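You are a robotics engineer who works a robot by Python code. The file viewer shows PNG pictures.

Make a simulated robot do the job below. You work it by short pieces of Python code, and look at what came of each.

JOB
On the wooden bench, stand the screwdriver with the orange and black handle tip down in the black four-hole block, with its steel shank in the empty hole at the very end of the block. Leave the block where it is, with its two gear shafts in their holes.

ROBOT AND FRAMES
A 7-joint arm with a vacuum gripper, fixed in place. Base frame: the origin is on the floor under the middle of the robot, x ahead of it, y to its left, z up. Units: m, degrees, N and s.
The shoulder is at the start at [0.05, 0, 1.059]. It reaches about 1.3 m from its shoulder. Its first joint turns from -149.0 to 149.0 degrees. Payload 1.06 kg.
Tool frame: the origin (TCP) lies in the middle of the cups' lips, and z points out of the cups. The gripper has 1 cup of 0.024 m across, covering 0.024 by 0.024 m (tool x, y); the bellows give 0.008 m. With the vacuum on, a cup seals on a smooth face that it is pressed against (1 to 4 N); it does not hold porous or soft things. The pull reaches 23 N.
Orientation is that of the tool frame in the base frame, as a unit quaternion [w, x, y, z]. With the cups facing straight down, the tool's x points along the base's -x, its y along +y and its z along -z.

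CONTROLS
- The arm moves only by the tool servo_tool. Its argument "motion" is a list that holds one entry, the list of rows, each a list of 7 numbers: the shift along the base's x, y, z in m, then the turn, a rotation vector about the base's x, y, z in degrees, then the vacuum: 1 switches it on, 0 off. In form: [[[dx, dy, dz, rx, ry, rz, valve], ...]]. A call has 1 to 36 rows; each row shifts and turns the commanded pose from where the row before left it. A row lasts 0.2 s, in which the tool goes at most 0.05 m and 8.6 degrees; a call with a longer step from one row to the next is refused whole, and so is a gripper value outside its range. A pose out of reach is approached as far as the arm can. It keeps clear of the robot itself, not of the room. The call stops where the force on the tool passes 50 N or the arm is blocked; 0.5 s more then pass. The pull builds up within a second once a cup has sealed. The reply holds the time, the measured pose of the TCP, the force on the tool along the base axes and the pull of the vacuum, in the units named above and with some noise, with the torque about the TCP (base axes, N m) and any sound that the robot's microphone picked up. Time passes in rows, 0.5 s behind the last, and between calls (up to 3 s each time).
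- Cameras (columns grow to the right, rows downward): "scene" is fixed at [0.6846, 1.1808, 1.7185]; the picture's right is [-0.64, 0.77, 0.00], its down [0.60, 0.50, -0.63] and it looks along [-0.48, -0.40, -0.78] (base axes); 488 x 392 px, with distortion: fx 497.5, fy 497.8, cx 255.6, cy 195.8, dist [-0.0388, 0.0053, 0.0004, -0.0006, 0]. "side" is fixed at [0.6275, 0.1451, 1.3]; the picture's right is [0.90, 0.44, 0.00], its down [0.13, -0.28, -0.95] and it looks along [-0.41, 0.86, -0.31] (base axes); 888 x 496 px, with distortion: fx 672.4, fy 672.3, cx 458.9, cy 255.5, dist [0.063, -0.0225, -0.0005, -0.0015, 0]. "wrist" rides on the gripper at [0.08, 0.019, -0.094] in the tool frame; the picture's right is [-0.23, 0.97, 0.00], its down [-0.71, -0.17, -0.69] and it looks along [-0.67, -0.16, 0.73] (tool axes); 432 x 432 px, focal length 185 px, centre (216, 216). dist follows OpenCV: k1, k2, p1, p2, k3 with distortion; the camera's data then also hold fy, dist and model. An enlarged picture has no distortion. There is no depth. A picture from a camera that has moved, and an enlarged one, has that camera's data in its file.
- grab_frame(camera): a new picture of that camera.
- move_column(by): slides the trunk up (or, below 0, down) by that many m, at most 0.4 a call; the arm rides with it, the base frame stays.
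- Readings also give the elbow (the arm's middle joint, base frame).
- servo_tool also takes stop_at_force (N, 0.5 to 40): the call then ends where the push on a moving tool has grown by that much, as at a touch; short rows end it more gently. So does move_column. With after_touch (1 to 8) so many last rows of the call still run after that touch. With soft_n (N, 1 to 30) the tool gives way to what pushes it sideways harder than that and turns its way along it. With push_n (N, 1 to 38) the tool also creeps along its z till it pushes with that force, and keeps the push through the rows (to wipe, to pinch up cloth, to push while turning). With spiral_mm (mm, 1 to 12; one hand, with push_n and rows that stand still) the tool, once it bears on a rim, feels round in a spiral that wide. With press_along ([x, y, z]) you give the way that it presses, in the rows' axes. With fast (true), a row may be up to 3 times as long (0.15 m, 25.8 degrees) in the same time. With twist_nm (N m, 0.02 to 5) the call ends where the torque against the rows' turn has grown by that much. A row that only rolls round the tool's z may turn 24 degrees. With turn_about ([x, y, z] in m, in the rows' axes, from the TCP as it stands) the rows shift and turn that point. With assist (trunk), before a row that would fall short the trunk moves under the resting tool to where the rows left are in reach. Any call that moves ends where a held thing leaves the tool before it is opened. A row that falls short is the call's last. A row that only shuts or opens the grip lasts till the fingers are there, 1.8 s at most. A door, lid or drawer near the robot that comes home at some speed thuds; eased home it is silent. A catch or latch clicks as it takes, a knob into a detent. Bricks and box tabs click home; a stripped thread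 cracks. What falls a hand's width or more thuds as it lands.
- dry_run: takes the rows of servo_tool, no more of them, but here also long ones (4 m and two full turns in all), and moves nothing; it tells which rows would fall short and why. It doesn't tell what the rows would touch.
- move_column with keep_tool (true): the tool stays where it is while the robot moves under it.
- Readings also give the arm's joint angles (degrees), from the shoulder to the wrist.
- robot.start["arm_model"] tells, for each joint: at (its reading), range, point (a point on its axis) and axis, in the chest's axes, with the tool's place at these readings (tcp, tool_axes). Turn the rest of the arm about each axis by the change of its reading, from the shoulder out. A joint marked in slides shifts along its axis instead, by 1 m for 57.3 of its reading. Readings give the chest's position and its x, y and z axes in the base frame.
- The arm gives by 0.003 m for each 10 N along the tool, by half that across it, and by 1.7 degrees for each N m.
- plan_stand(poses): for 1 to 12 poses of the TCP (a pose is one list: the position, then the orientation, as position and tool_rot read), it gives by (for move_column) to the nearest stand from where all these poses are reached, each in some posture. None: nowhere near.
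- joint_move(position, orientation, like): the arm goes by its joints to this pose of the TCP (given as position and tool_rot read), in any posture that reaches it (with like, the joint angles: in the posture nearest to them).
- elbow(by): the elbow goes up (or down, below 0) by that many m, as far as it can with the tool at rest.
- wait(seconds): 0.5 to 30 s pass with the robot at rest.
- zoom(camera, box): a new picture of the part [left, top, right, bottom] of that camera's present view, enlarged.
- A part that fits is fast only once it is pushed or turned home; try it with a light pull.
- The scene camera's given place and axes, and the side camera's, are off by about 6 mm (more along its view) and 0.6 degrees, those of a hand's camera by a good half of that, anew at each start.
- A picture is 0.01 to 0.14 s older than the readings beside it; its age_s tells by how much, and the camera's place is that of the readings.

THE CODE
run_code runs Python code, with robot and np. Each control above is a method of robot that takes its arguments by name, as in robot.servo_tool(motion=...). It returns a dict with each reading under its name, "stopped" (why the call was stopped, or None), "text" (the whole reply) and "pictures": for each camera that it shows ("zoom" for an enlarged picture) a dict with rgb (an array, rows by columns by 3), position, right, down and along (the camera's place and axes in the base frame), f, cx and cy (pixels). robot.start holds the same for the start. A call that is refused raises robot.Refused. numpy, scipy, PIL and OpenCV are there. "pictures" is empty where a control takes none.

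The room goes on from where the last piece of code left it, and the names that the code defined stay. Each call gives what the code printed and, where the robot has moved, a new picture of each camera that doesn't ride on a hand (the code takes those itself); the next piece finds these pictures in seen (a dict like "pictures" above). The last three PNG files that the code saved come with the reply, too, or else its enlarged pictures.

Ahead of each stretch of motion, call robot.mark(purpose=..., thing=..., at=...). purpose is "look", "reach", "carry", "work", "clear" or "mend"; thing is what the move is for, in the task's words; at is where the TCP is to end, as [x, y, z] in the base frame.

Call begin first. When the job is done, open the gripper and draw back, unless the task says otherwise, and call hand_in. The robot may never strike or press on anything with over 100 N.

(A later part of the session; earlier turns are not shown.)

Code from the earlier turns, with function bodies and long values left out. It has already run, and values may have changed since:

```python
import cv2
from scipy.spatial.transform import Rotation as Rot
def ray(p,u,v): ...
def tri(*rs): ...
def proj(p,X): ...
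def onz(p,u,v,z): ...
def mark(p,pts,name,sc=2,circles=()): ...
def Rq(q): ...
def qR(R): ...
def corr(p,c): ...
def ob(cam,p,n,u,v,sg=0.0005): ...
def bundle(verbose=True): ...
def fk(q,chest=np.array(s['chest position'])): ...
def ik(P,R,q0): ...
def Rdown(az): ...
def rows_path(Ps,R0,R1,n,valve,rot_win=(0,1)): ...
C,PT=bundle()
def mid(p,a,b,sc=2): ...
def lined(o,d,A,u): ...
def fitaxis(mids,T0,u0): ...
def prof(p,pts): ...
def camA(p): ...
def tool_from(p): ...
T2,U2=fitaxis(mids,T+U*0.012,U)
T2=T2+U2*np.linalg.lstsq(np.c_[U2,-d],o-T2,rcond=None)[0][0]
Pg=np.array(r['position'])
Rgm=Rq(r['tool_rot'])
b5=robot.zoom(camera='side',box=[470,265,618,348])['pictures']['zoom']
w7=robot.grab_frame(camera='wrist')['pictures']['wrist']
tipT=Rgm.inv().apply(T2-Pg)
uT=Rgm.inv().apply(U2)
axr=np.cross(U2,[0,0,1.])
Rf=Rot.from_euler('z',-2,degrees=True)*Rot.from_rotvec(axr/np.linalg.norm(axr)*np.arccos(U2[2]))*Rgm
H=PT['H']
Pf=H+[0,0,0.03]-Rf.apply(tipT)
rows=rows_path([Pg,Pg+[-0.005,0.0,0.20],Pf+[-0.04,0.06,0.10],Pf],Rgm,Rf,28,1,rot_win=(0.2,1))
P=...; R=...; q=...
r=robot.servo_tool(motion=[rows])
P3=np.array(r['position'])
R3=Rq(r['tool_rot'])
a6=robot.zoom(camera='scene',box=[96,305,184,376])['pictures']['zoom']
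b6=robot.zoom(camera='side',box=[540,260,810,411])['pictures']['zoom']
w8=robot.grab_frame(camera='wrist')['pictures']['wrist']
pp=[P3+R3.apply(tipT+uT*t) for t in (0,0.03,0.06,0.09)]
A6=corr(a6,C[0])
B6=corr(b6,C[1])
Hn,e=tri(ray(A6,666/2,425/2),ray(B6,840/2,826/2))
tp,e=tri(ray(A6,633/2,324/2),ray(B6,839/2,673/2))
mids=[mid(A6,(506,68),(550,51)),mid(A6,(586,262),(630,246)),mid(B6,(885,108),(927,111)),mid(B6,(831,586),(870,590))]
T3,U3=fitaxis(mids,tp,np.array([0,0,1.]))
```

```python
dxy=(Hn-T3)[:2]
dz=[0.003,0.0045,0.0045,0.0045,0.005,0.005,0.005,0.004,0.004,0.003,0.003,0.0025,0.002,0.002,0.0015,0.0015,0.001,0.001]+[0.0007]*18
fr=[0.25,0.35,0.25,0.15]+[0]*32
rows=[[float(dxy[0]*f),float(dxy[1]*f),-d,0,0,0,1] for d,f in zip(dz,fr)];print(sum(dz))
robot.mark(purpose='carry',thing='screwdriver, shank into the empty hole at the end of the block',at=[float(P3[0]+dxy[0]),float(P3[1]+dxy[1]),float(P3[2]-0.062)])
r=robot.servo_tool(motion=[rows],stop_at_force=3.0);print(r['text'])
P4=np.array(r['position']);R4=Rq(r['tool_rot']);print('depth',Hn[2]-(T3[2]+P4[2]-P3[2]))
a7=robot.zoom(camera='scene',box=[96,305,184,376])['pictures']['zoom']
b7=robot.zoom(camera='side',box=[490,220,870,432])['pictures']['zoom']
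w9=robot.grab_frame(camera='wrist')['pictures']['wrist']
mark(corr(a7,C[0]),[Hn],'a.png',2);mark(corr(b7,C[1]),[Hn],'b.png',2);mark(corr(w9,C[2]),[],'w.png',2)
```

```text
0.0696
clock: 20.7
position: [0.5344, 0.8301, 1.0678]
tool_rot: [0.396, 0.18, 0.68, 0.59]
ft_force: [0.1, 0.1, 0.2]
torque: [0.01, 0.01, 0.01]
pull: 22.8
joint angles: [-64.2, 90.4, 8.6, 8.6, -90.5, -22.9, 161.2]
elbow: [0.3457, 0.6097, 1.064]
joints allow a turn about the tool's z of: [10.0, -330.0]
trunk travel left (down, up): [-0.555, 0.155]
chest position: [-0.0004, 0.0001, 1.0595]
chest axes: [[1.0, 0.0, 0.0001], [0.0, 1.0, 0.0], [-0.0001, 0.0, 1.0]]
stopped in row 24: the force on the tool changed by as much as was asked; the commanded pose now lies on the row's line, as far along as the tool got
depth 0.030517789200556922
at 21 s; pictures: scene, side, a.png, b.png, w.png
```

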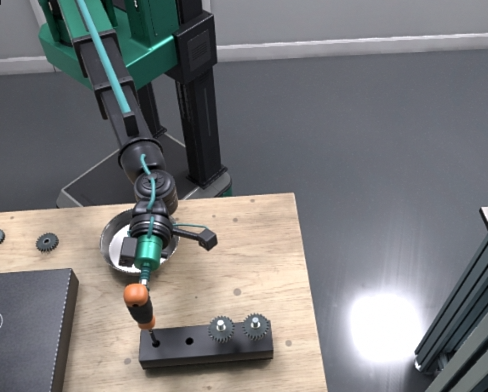

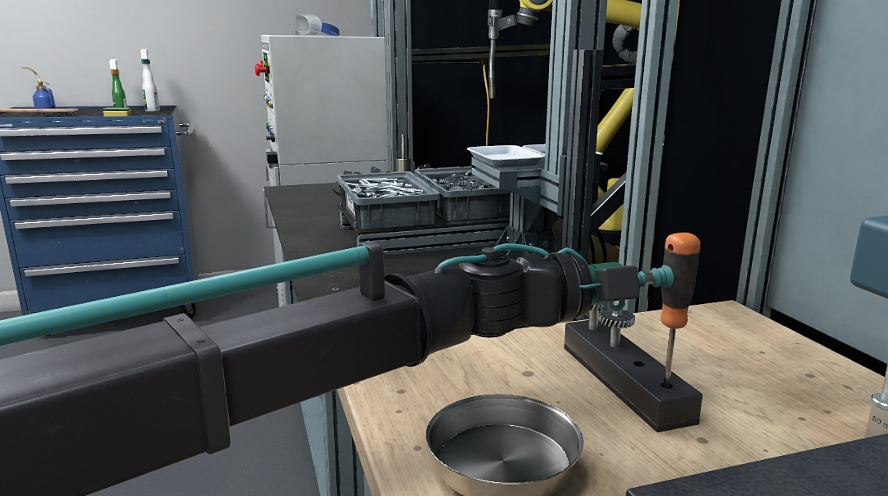

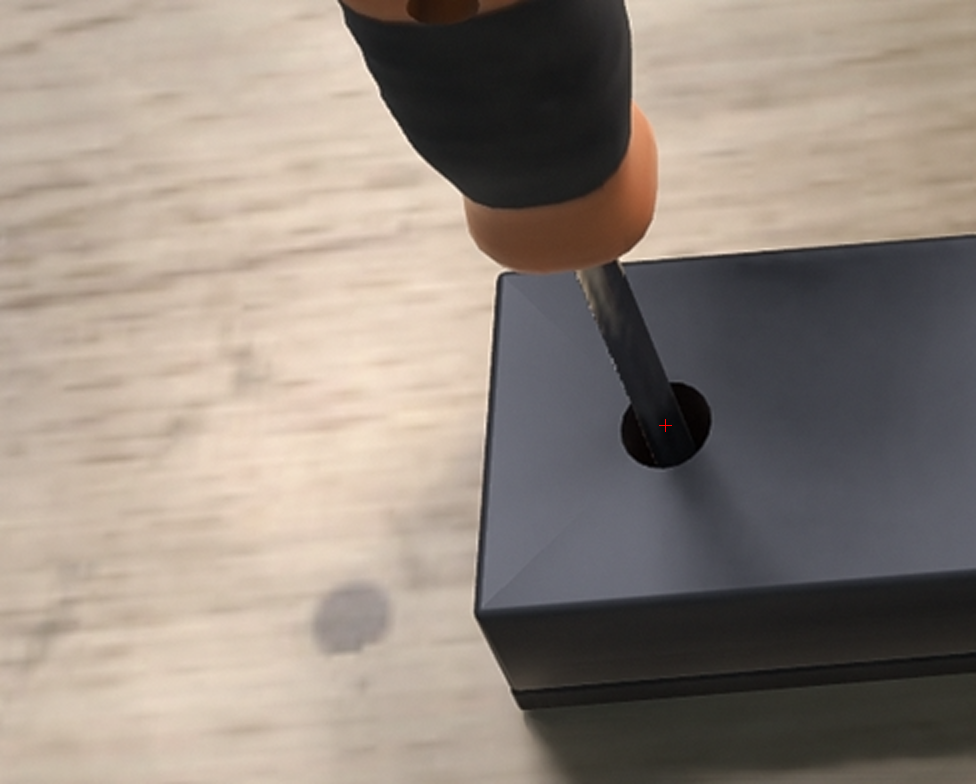

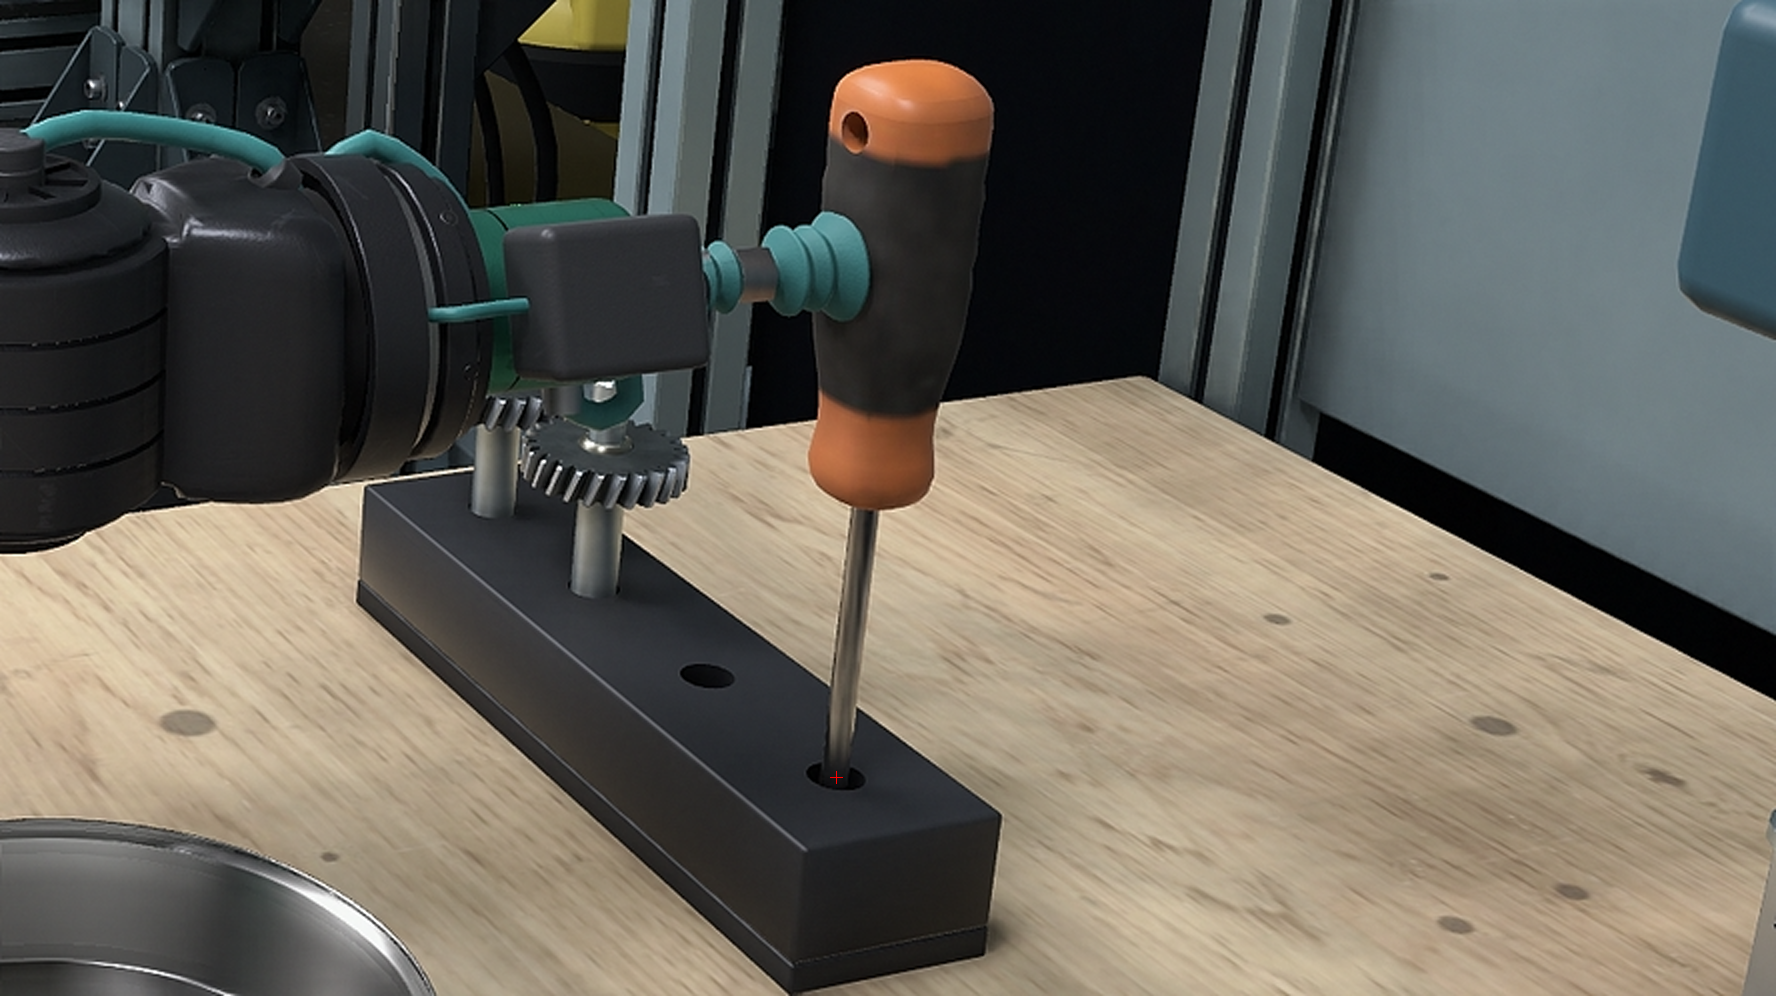

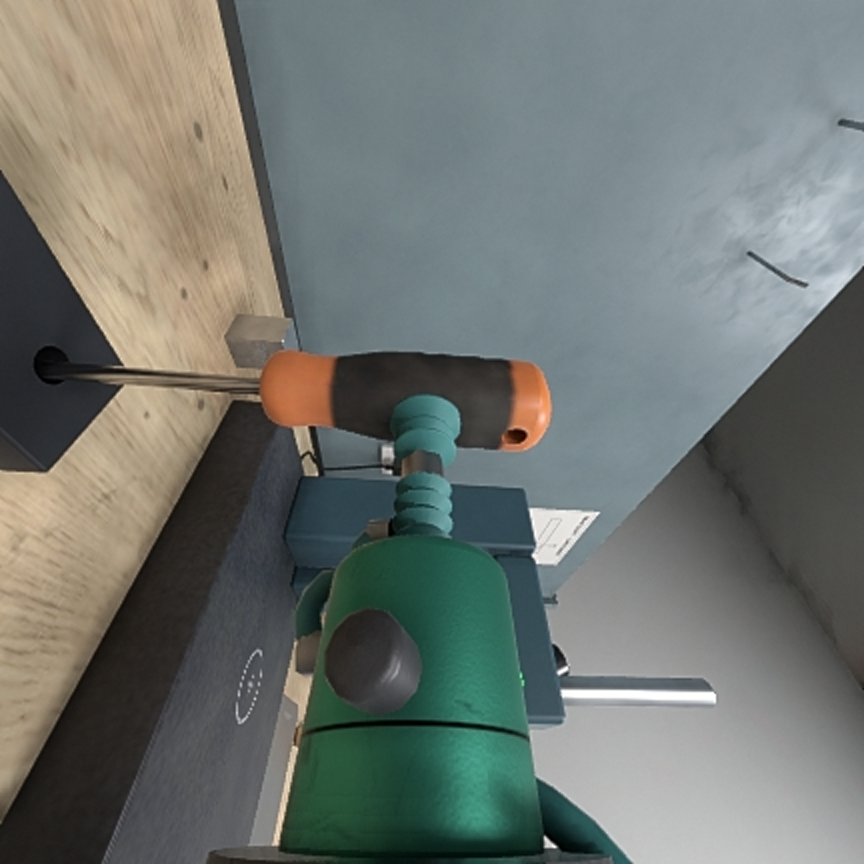

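```python
zt=R4.apply([0,0,1]);Pe=P4-zt*0.11+[0,0,0.06]
robot.mark(purpose='clear',thing='screwdriver with the orange and black handle',at=[float(x) for x in Pe])
r=robot.servo_tool(motion=[[[0,0,0,0,0,0,0]]*3]);print(r['text'])
assert r['pull']<2
r=robot.servo_tool(motion=[rows_path([P4,P4-zt*0.08,Pe],R4,R4,10,0)]);print(r['text'])
a8=robot.zoom(camera='scene',box=[100,255,290,392])['pictures']['zoom']
b8=robot.zoom(camera='side',box=[490,220,870,432])['pictures']['zoom']
w10=robot.grab_frame(camera='wrist')['pictures']['wrist']
ref=[Hn,PT['s1'],PT['s2'],PT['cb'],PT['H2']]
mark(corr(a8,C[0]),ref,'a.png',2);mark(corr(b8,C[1]),ref,'b.png',2);mark(corr(w10,C[2]),[],'w.png',2)
```

```text
clock: 21.6
position: [0.5343, 0.8303, 1.0676]
tool_rot: [0.396, 0.18, 0.68, 0.59]
ft_force: [0.1, -0.1, 0.5]
mean force: [0.05, 0.31, 0.26]
torque: [0.03, -0.01, -0.01]
pull: 0.0
joint angles: [-64.2, 90.4, 8.6, 8.6, -90.5, -22.9, 161.2]
elbow: [0.3427, 0.6135, 1.0626]
joints allow a turn about the tool's z of: [10.0, -330.0]
trunk travel left (down, up): [-0.555, 0.155]
chest position: [-0.0004, 0.0003, 1.0595]
chest axes: [[1.0, 0.0, 0.0], [0.0, 1.0, -0.0002], [0.0, 0.0002, 1.0]]
clock: 24.1
position: [0.4516, 0.7571, 1.1257]
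tool_rot: [0.396, 0.18, 0.68, 0.59]
ft_force: [-0.2, -0.4, 0.1]
torque: [0.01, -0.01, -0.02]
pull: 0.0
joint angles: [-67.8, 95.4, 5.8, 5.8, -80.5, -26.9, 150.0]
elbow: [0.2687, 0.5374, 1.1142]
joints allow a turn about the tool's z of: [20.0, -320.0]
trunk travel left (down, up): [-0.555, 0.155]
chest position: [-0.0004, 0.0003, 1.0595]
chest axes: [[1.0, 0.0, 0.0001], [0.0, 1.0, -0.0002], [-0.0001, 0.0002, 1.0]]
at 24 s; pictures: scene, side, a.png, b.png, w.png
```

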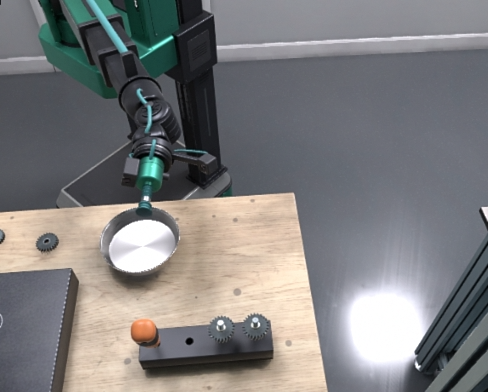

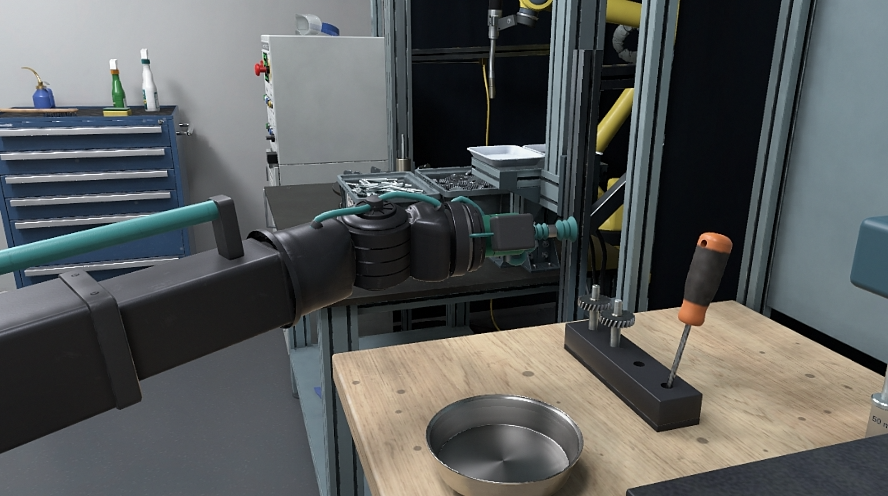

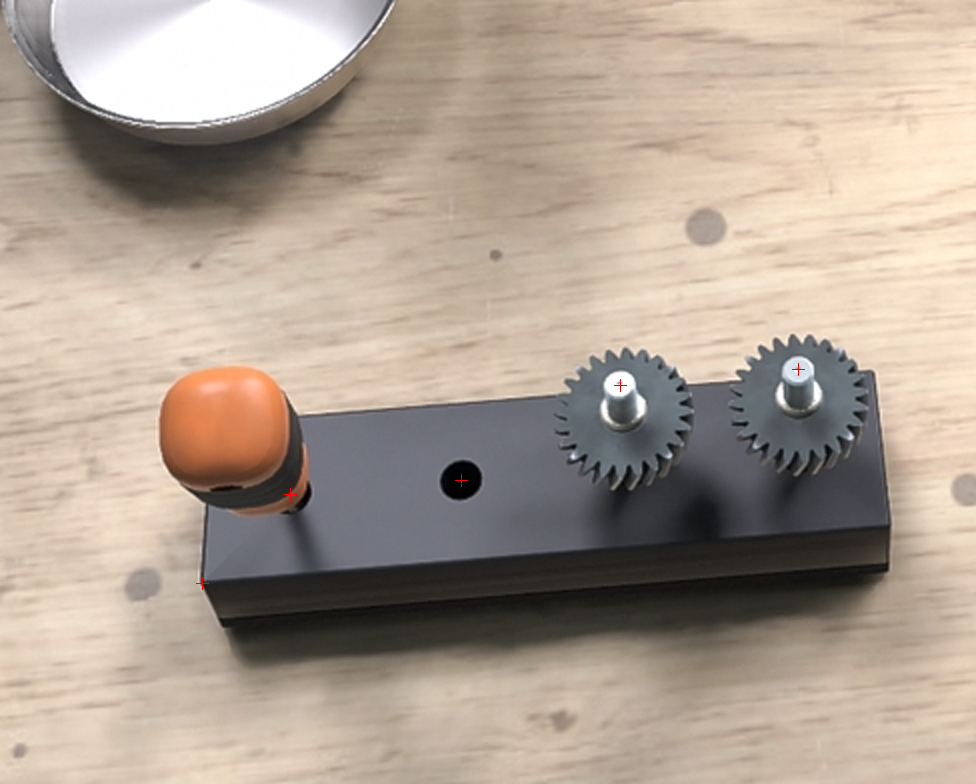

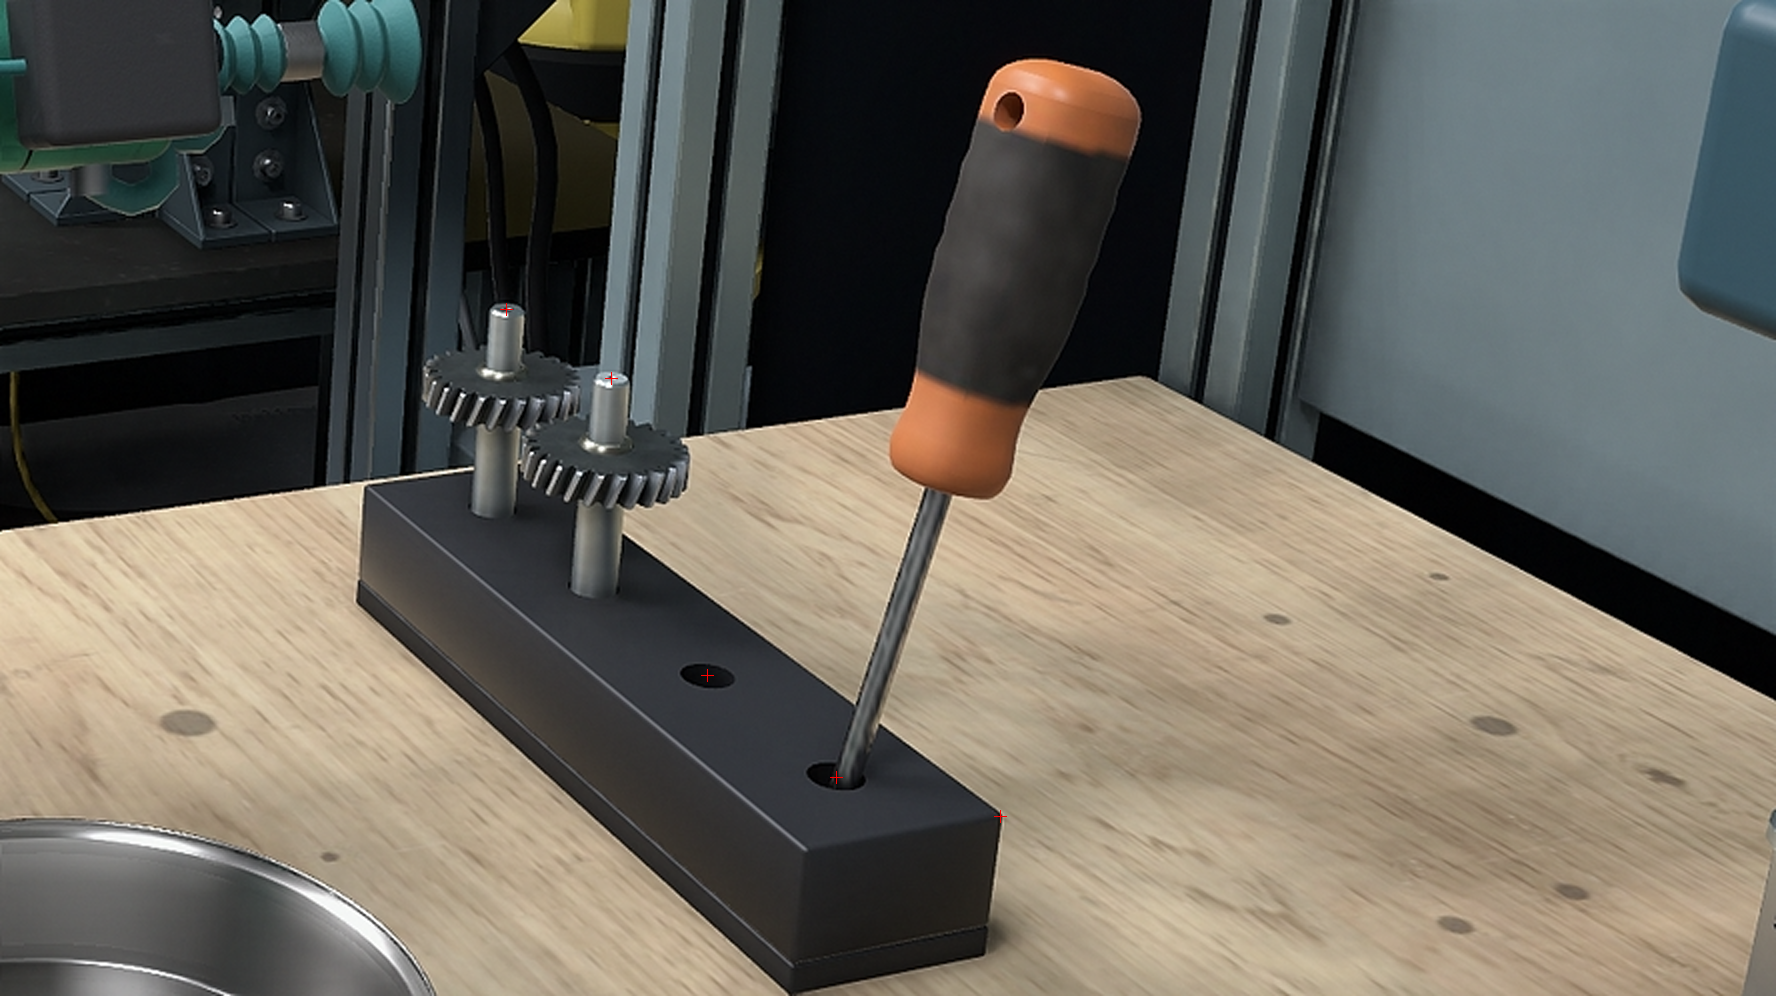

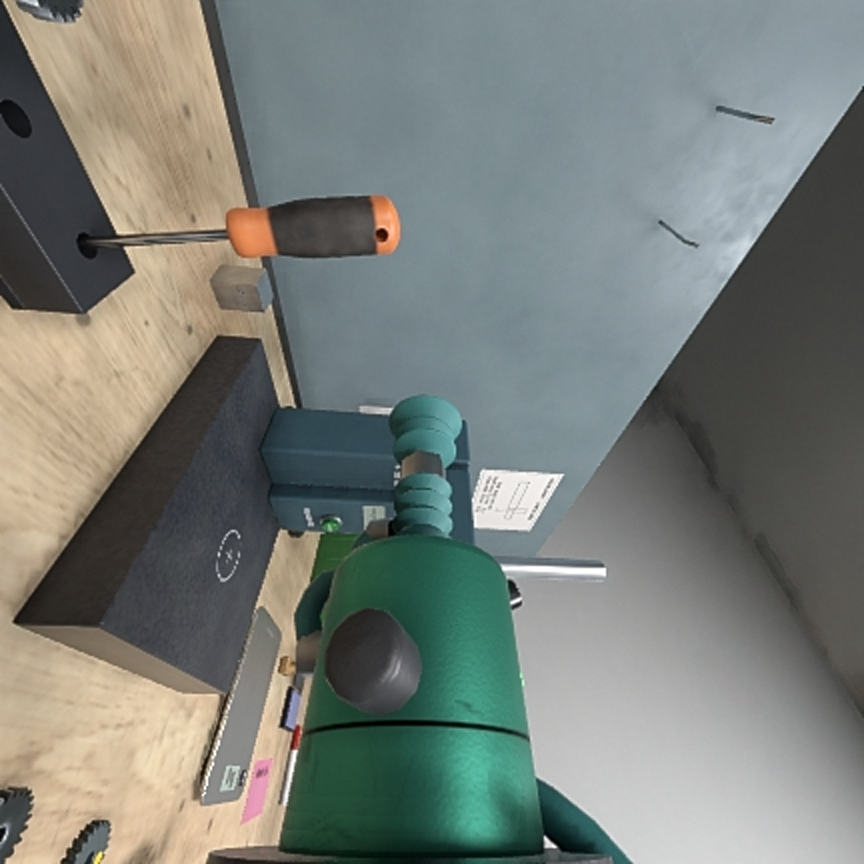

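```python
r=robot.wait(seconds=2.0)
b9=robot.zoom(camera='side',box=[490,220,870,432])['pictures']['zoom']
print('change',np.abs(cv2.GaussianBlur(b9['rgb'].astype(float)-b8['rgb'],(0,0),2)).max())
B8=corr(b8,C[1]);A8=corr(a8,C[0]);W10=corr(w10,C[2])
top=tri(ray(B8,1062/2,90/2),ray(A8,223/2,427/2))[0];bot=tri(ray(B8,849/2,777/2),ray(W10,92/2,242/2))[0]
d=top-bot;print(top,bot,'lean',np.degrees(np.arccos(d[2]/np.linalg.norm(d))))
```

```text
change 20.31838057528718
[0.5728 0.884  1.0988] [0.5486 0.8447 0.9371] lean 15.908989176494968
at 26 s; pictures: scene, side, 060_zoom.png
```

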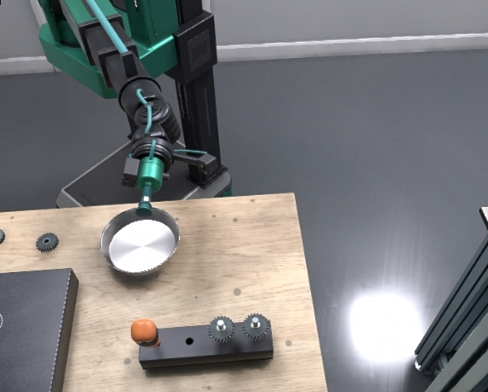

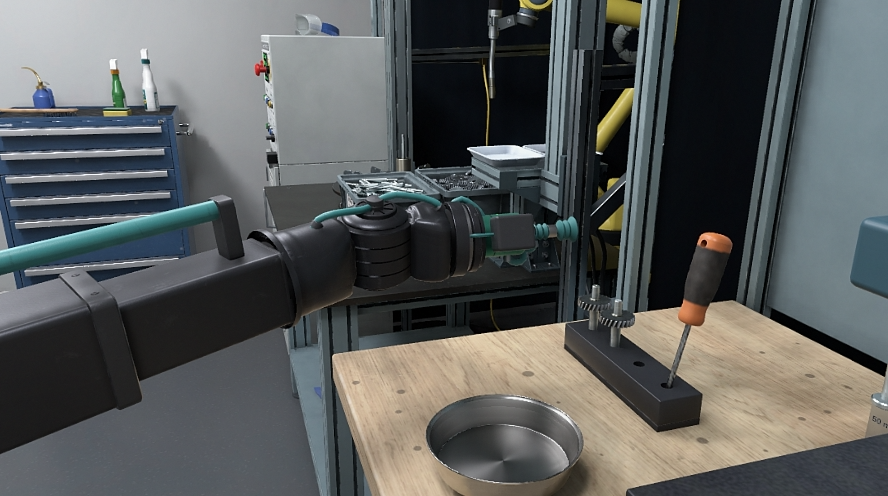

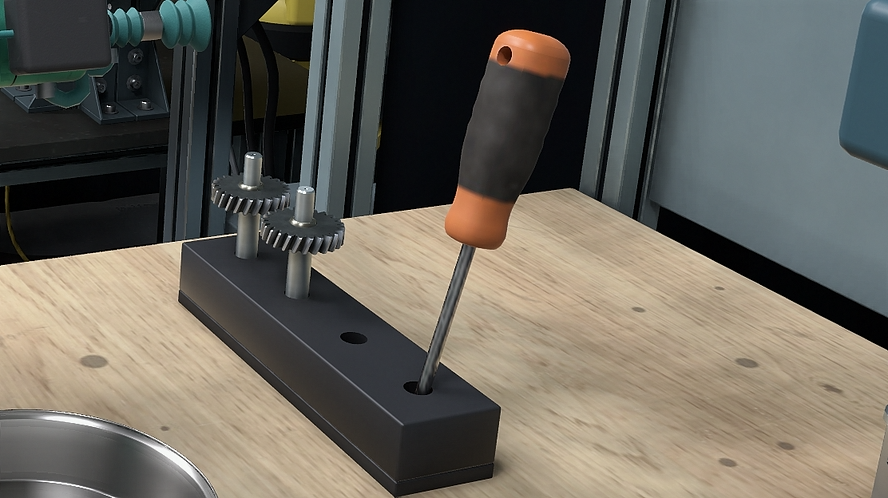

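```python
D=np.abs(cv2.GaussianBlur(b9['rgb'].astype(float)-b8['rgb'],(0,0),2)).max(2);print(np.unravel_index(D.argmax(),D.shape),D[:,380:620].max())
def cen(p):
    im=p['rgb'][:120,470:600].astype(float);m=np.clip(im[...,0]-im[...,2]-30,0,40);ys,xs=np.indices(m.shape);return (xs*m).sum()/m.sum(),(ys*m).sum()/m.sum()
print(cen(b8),cen(b9))
```

```text
(np.int64(0), np.int64(162)) 1.2633940647303403
(np.float64(60.02396678618607), np.float64(51.75355727495754)) (np.float64(60.03407802222726), np.float64(51.746947531564224))
at 26 s; pictures: none, as the robot has not moved
```

Request:
hand_in()

```text
Handed in.
```

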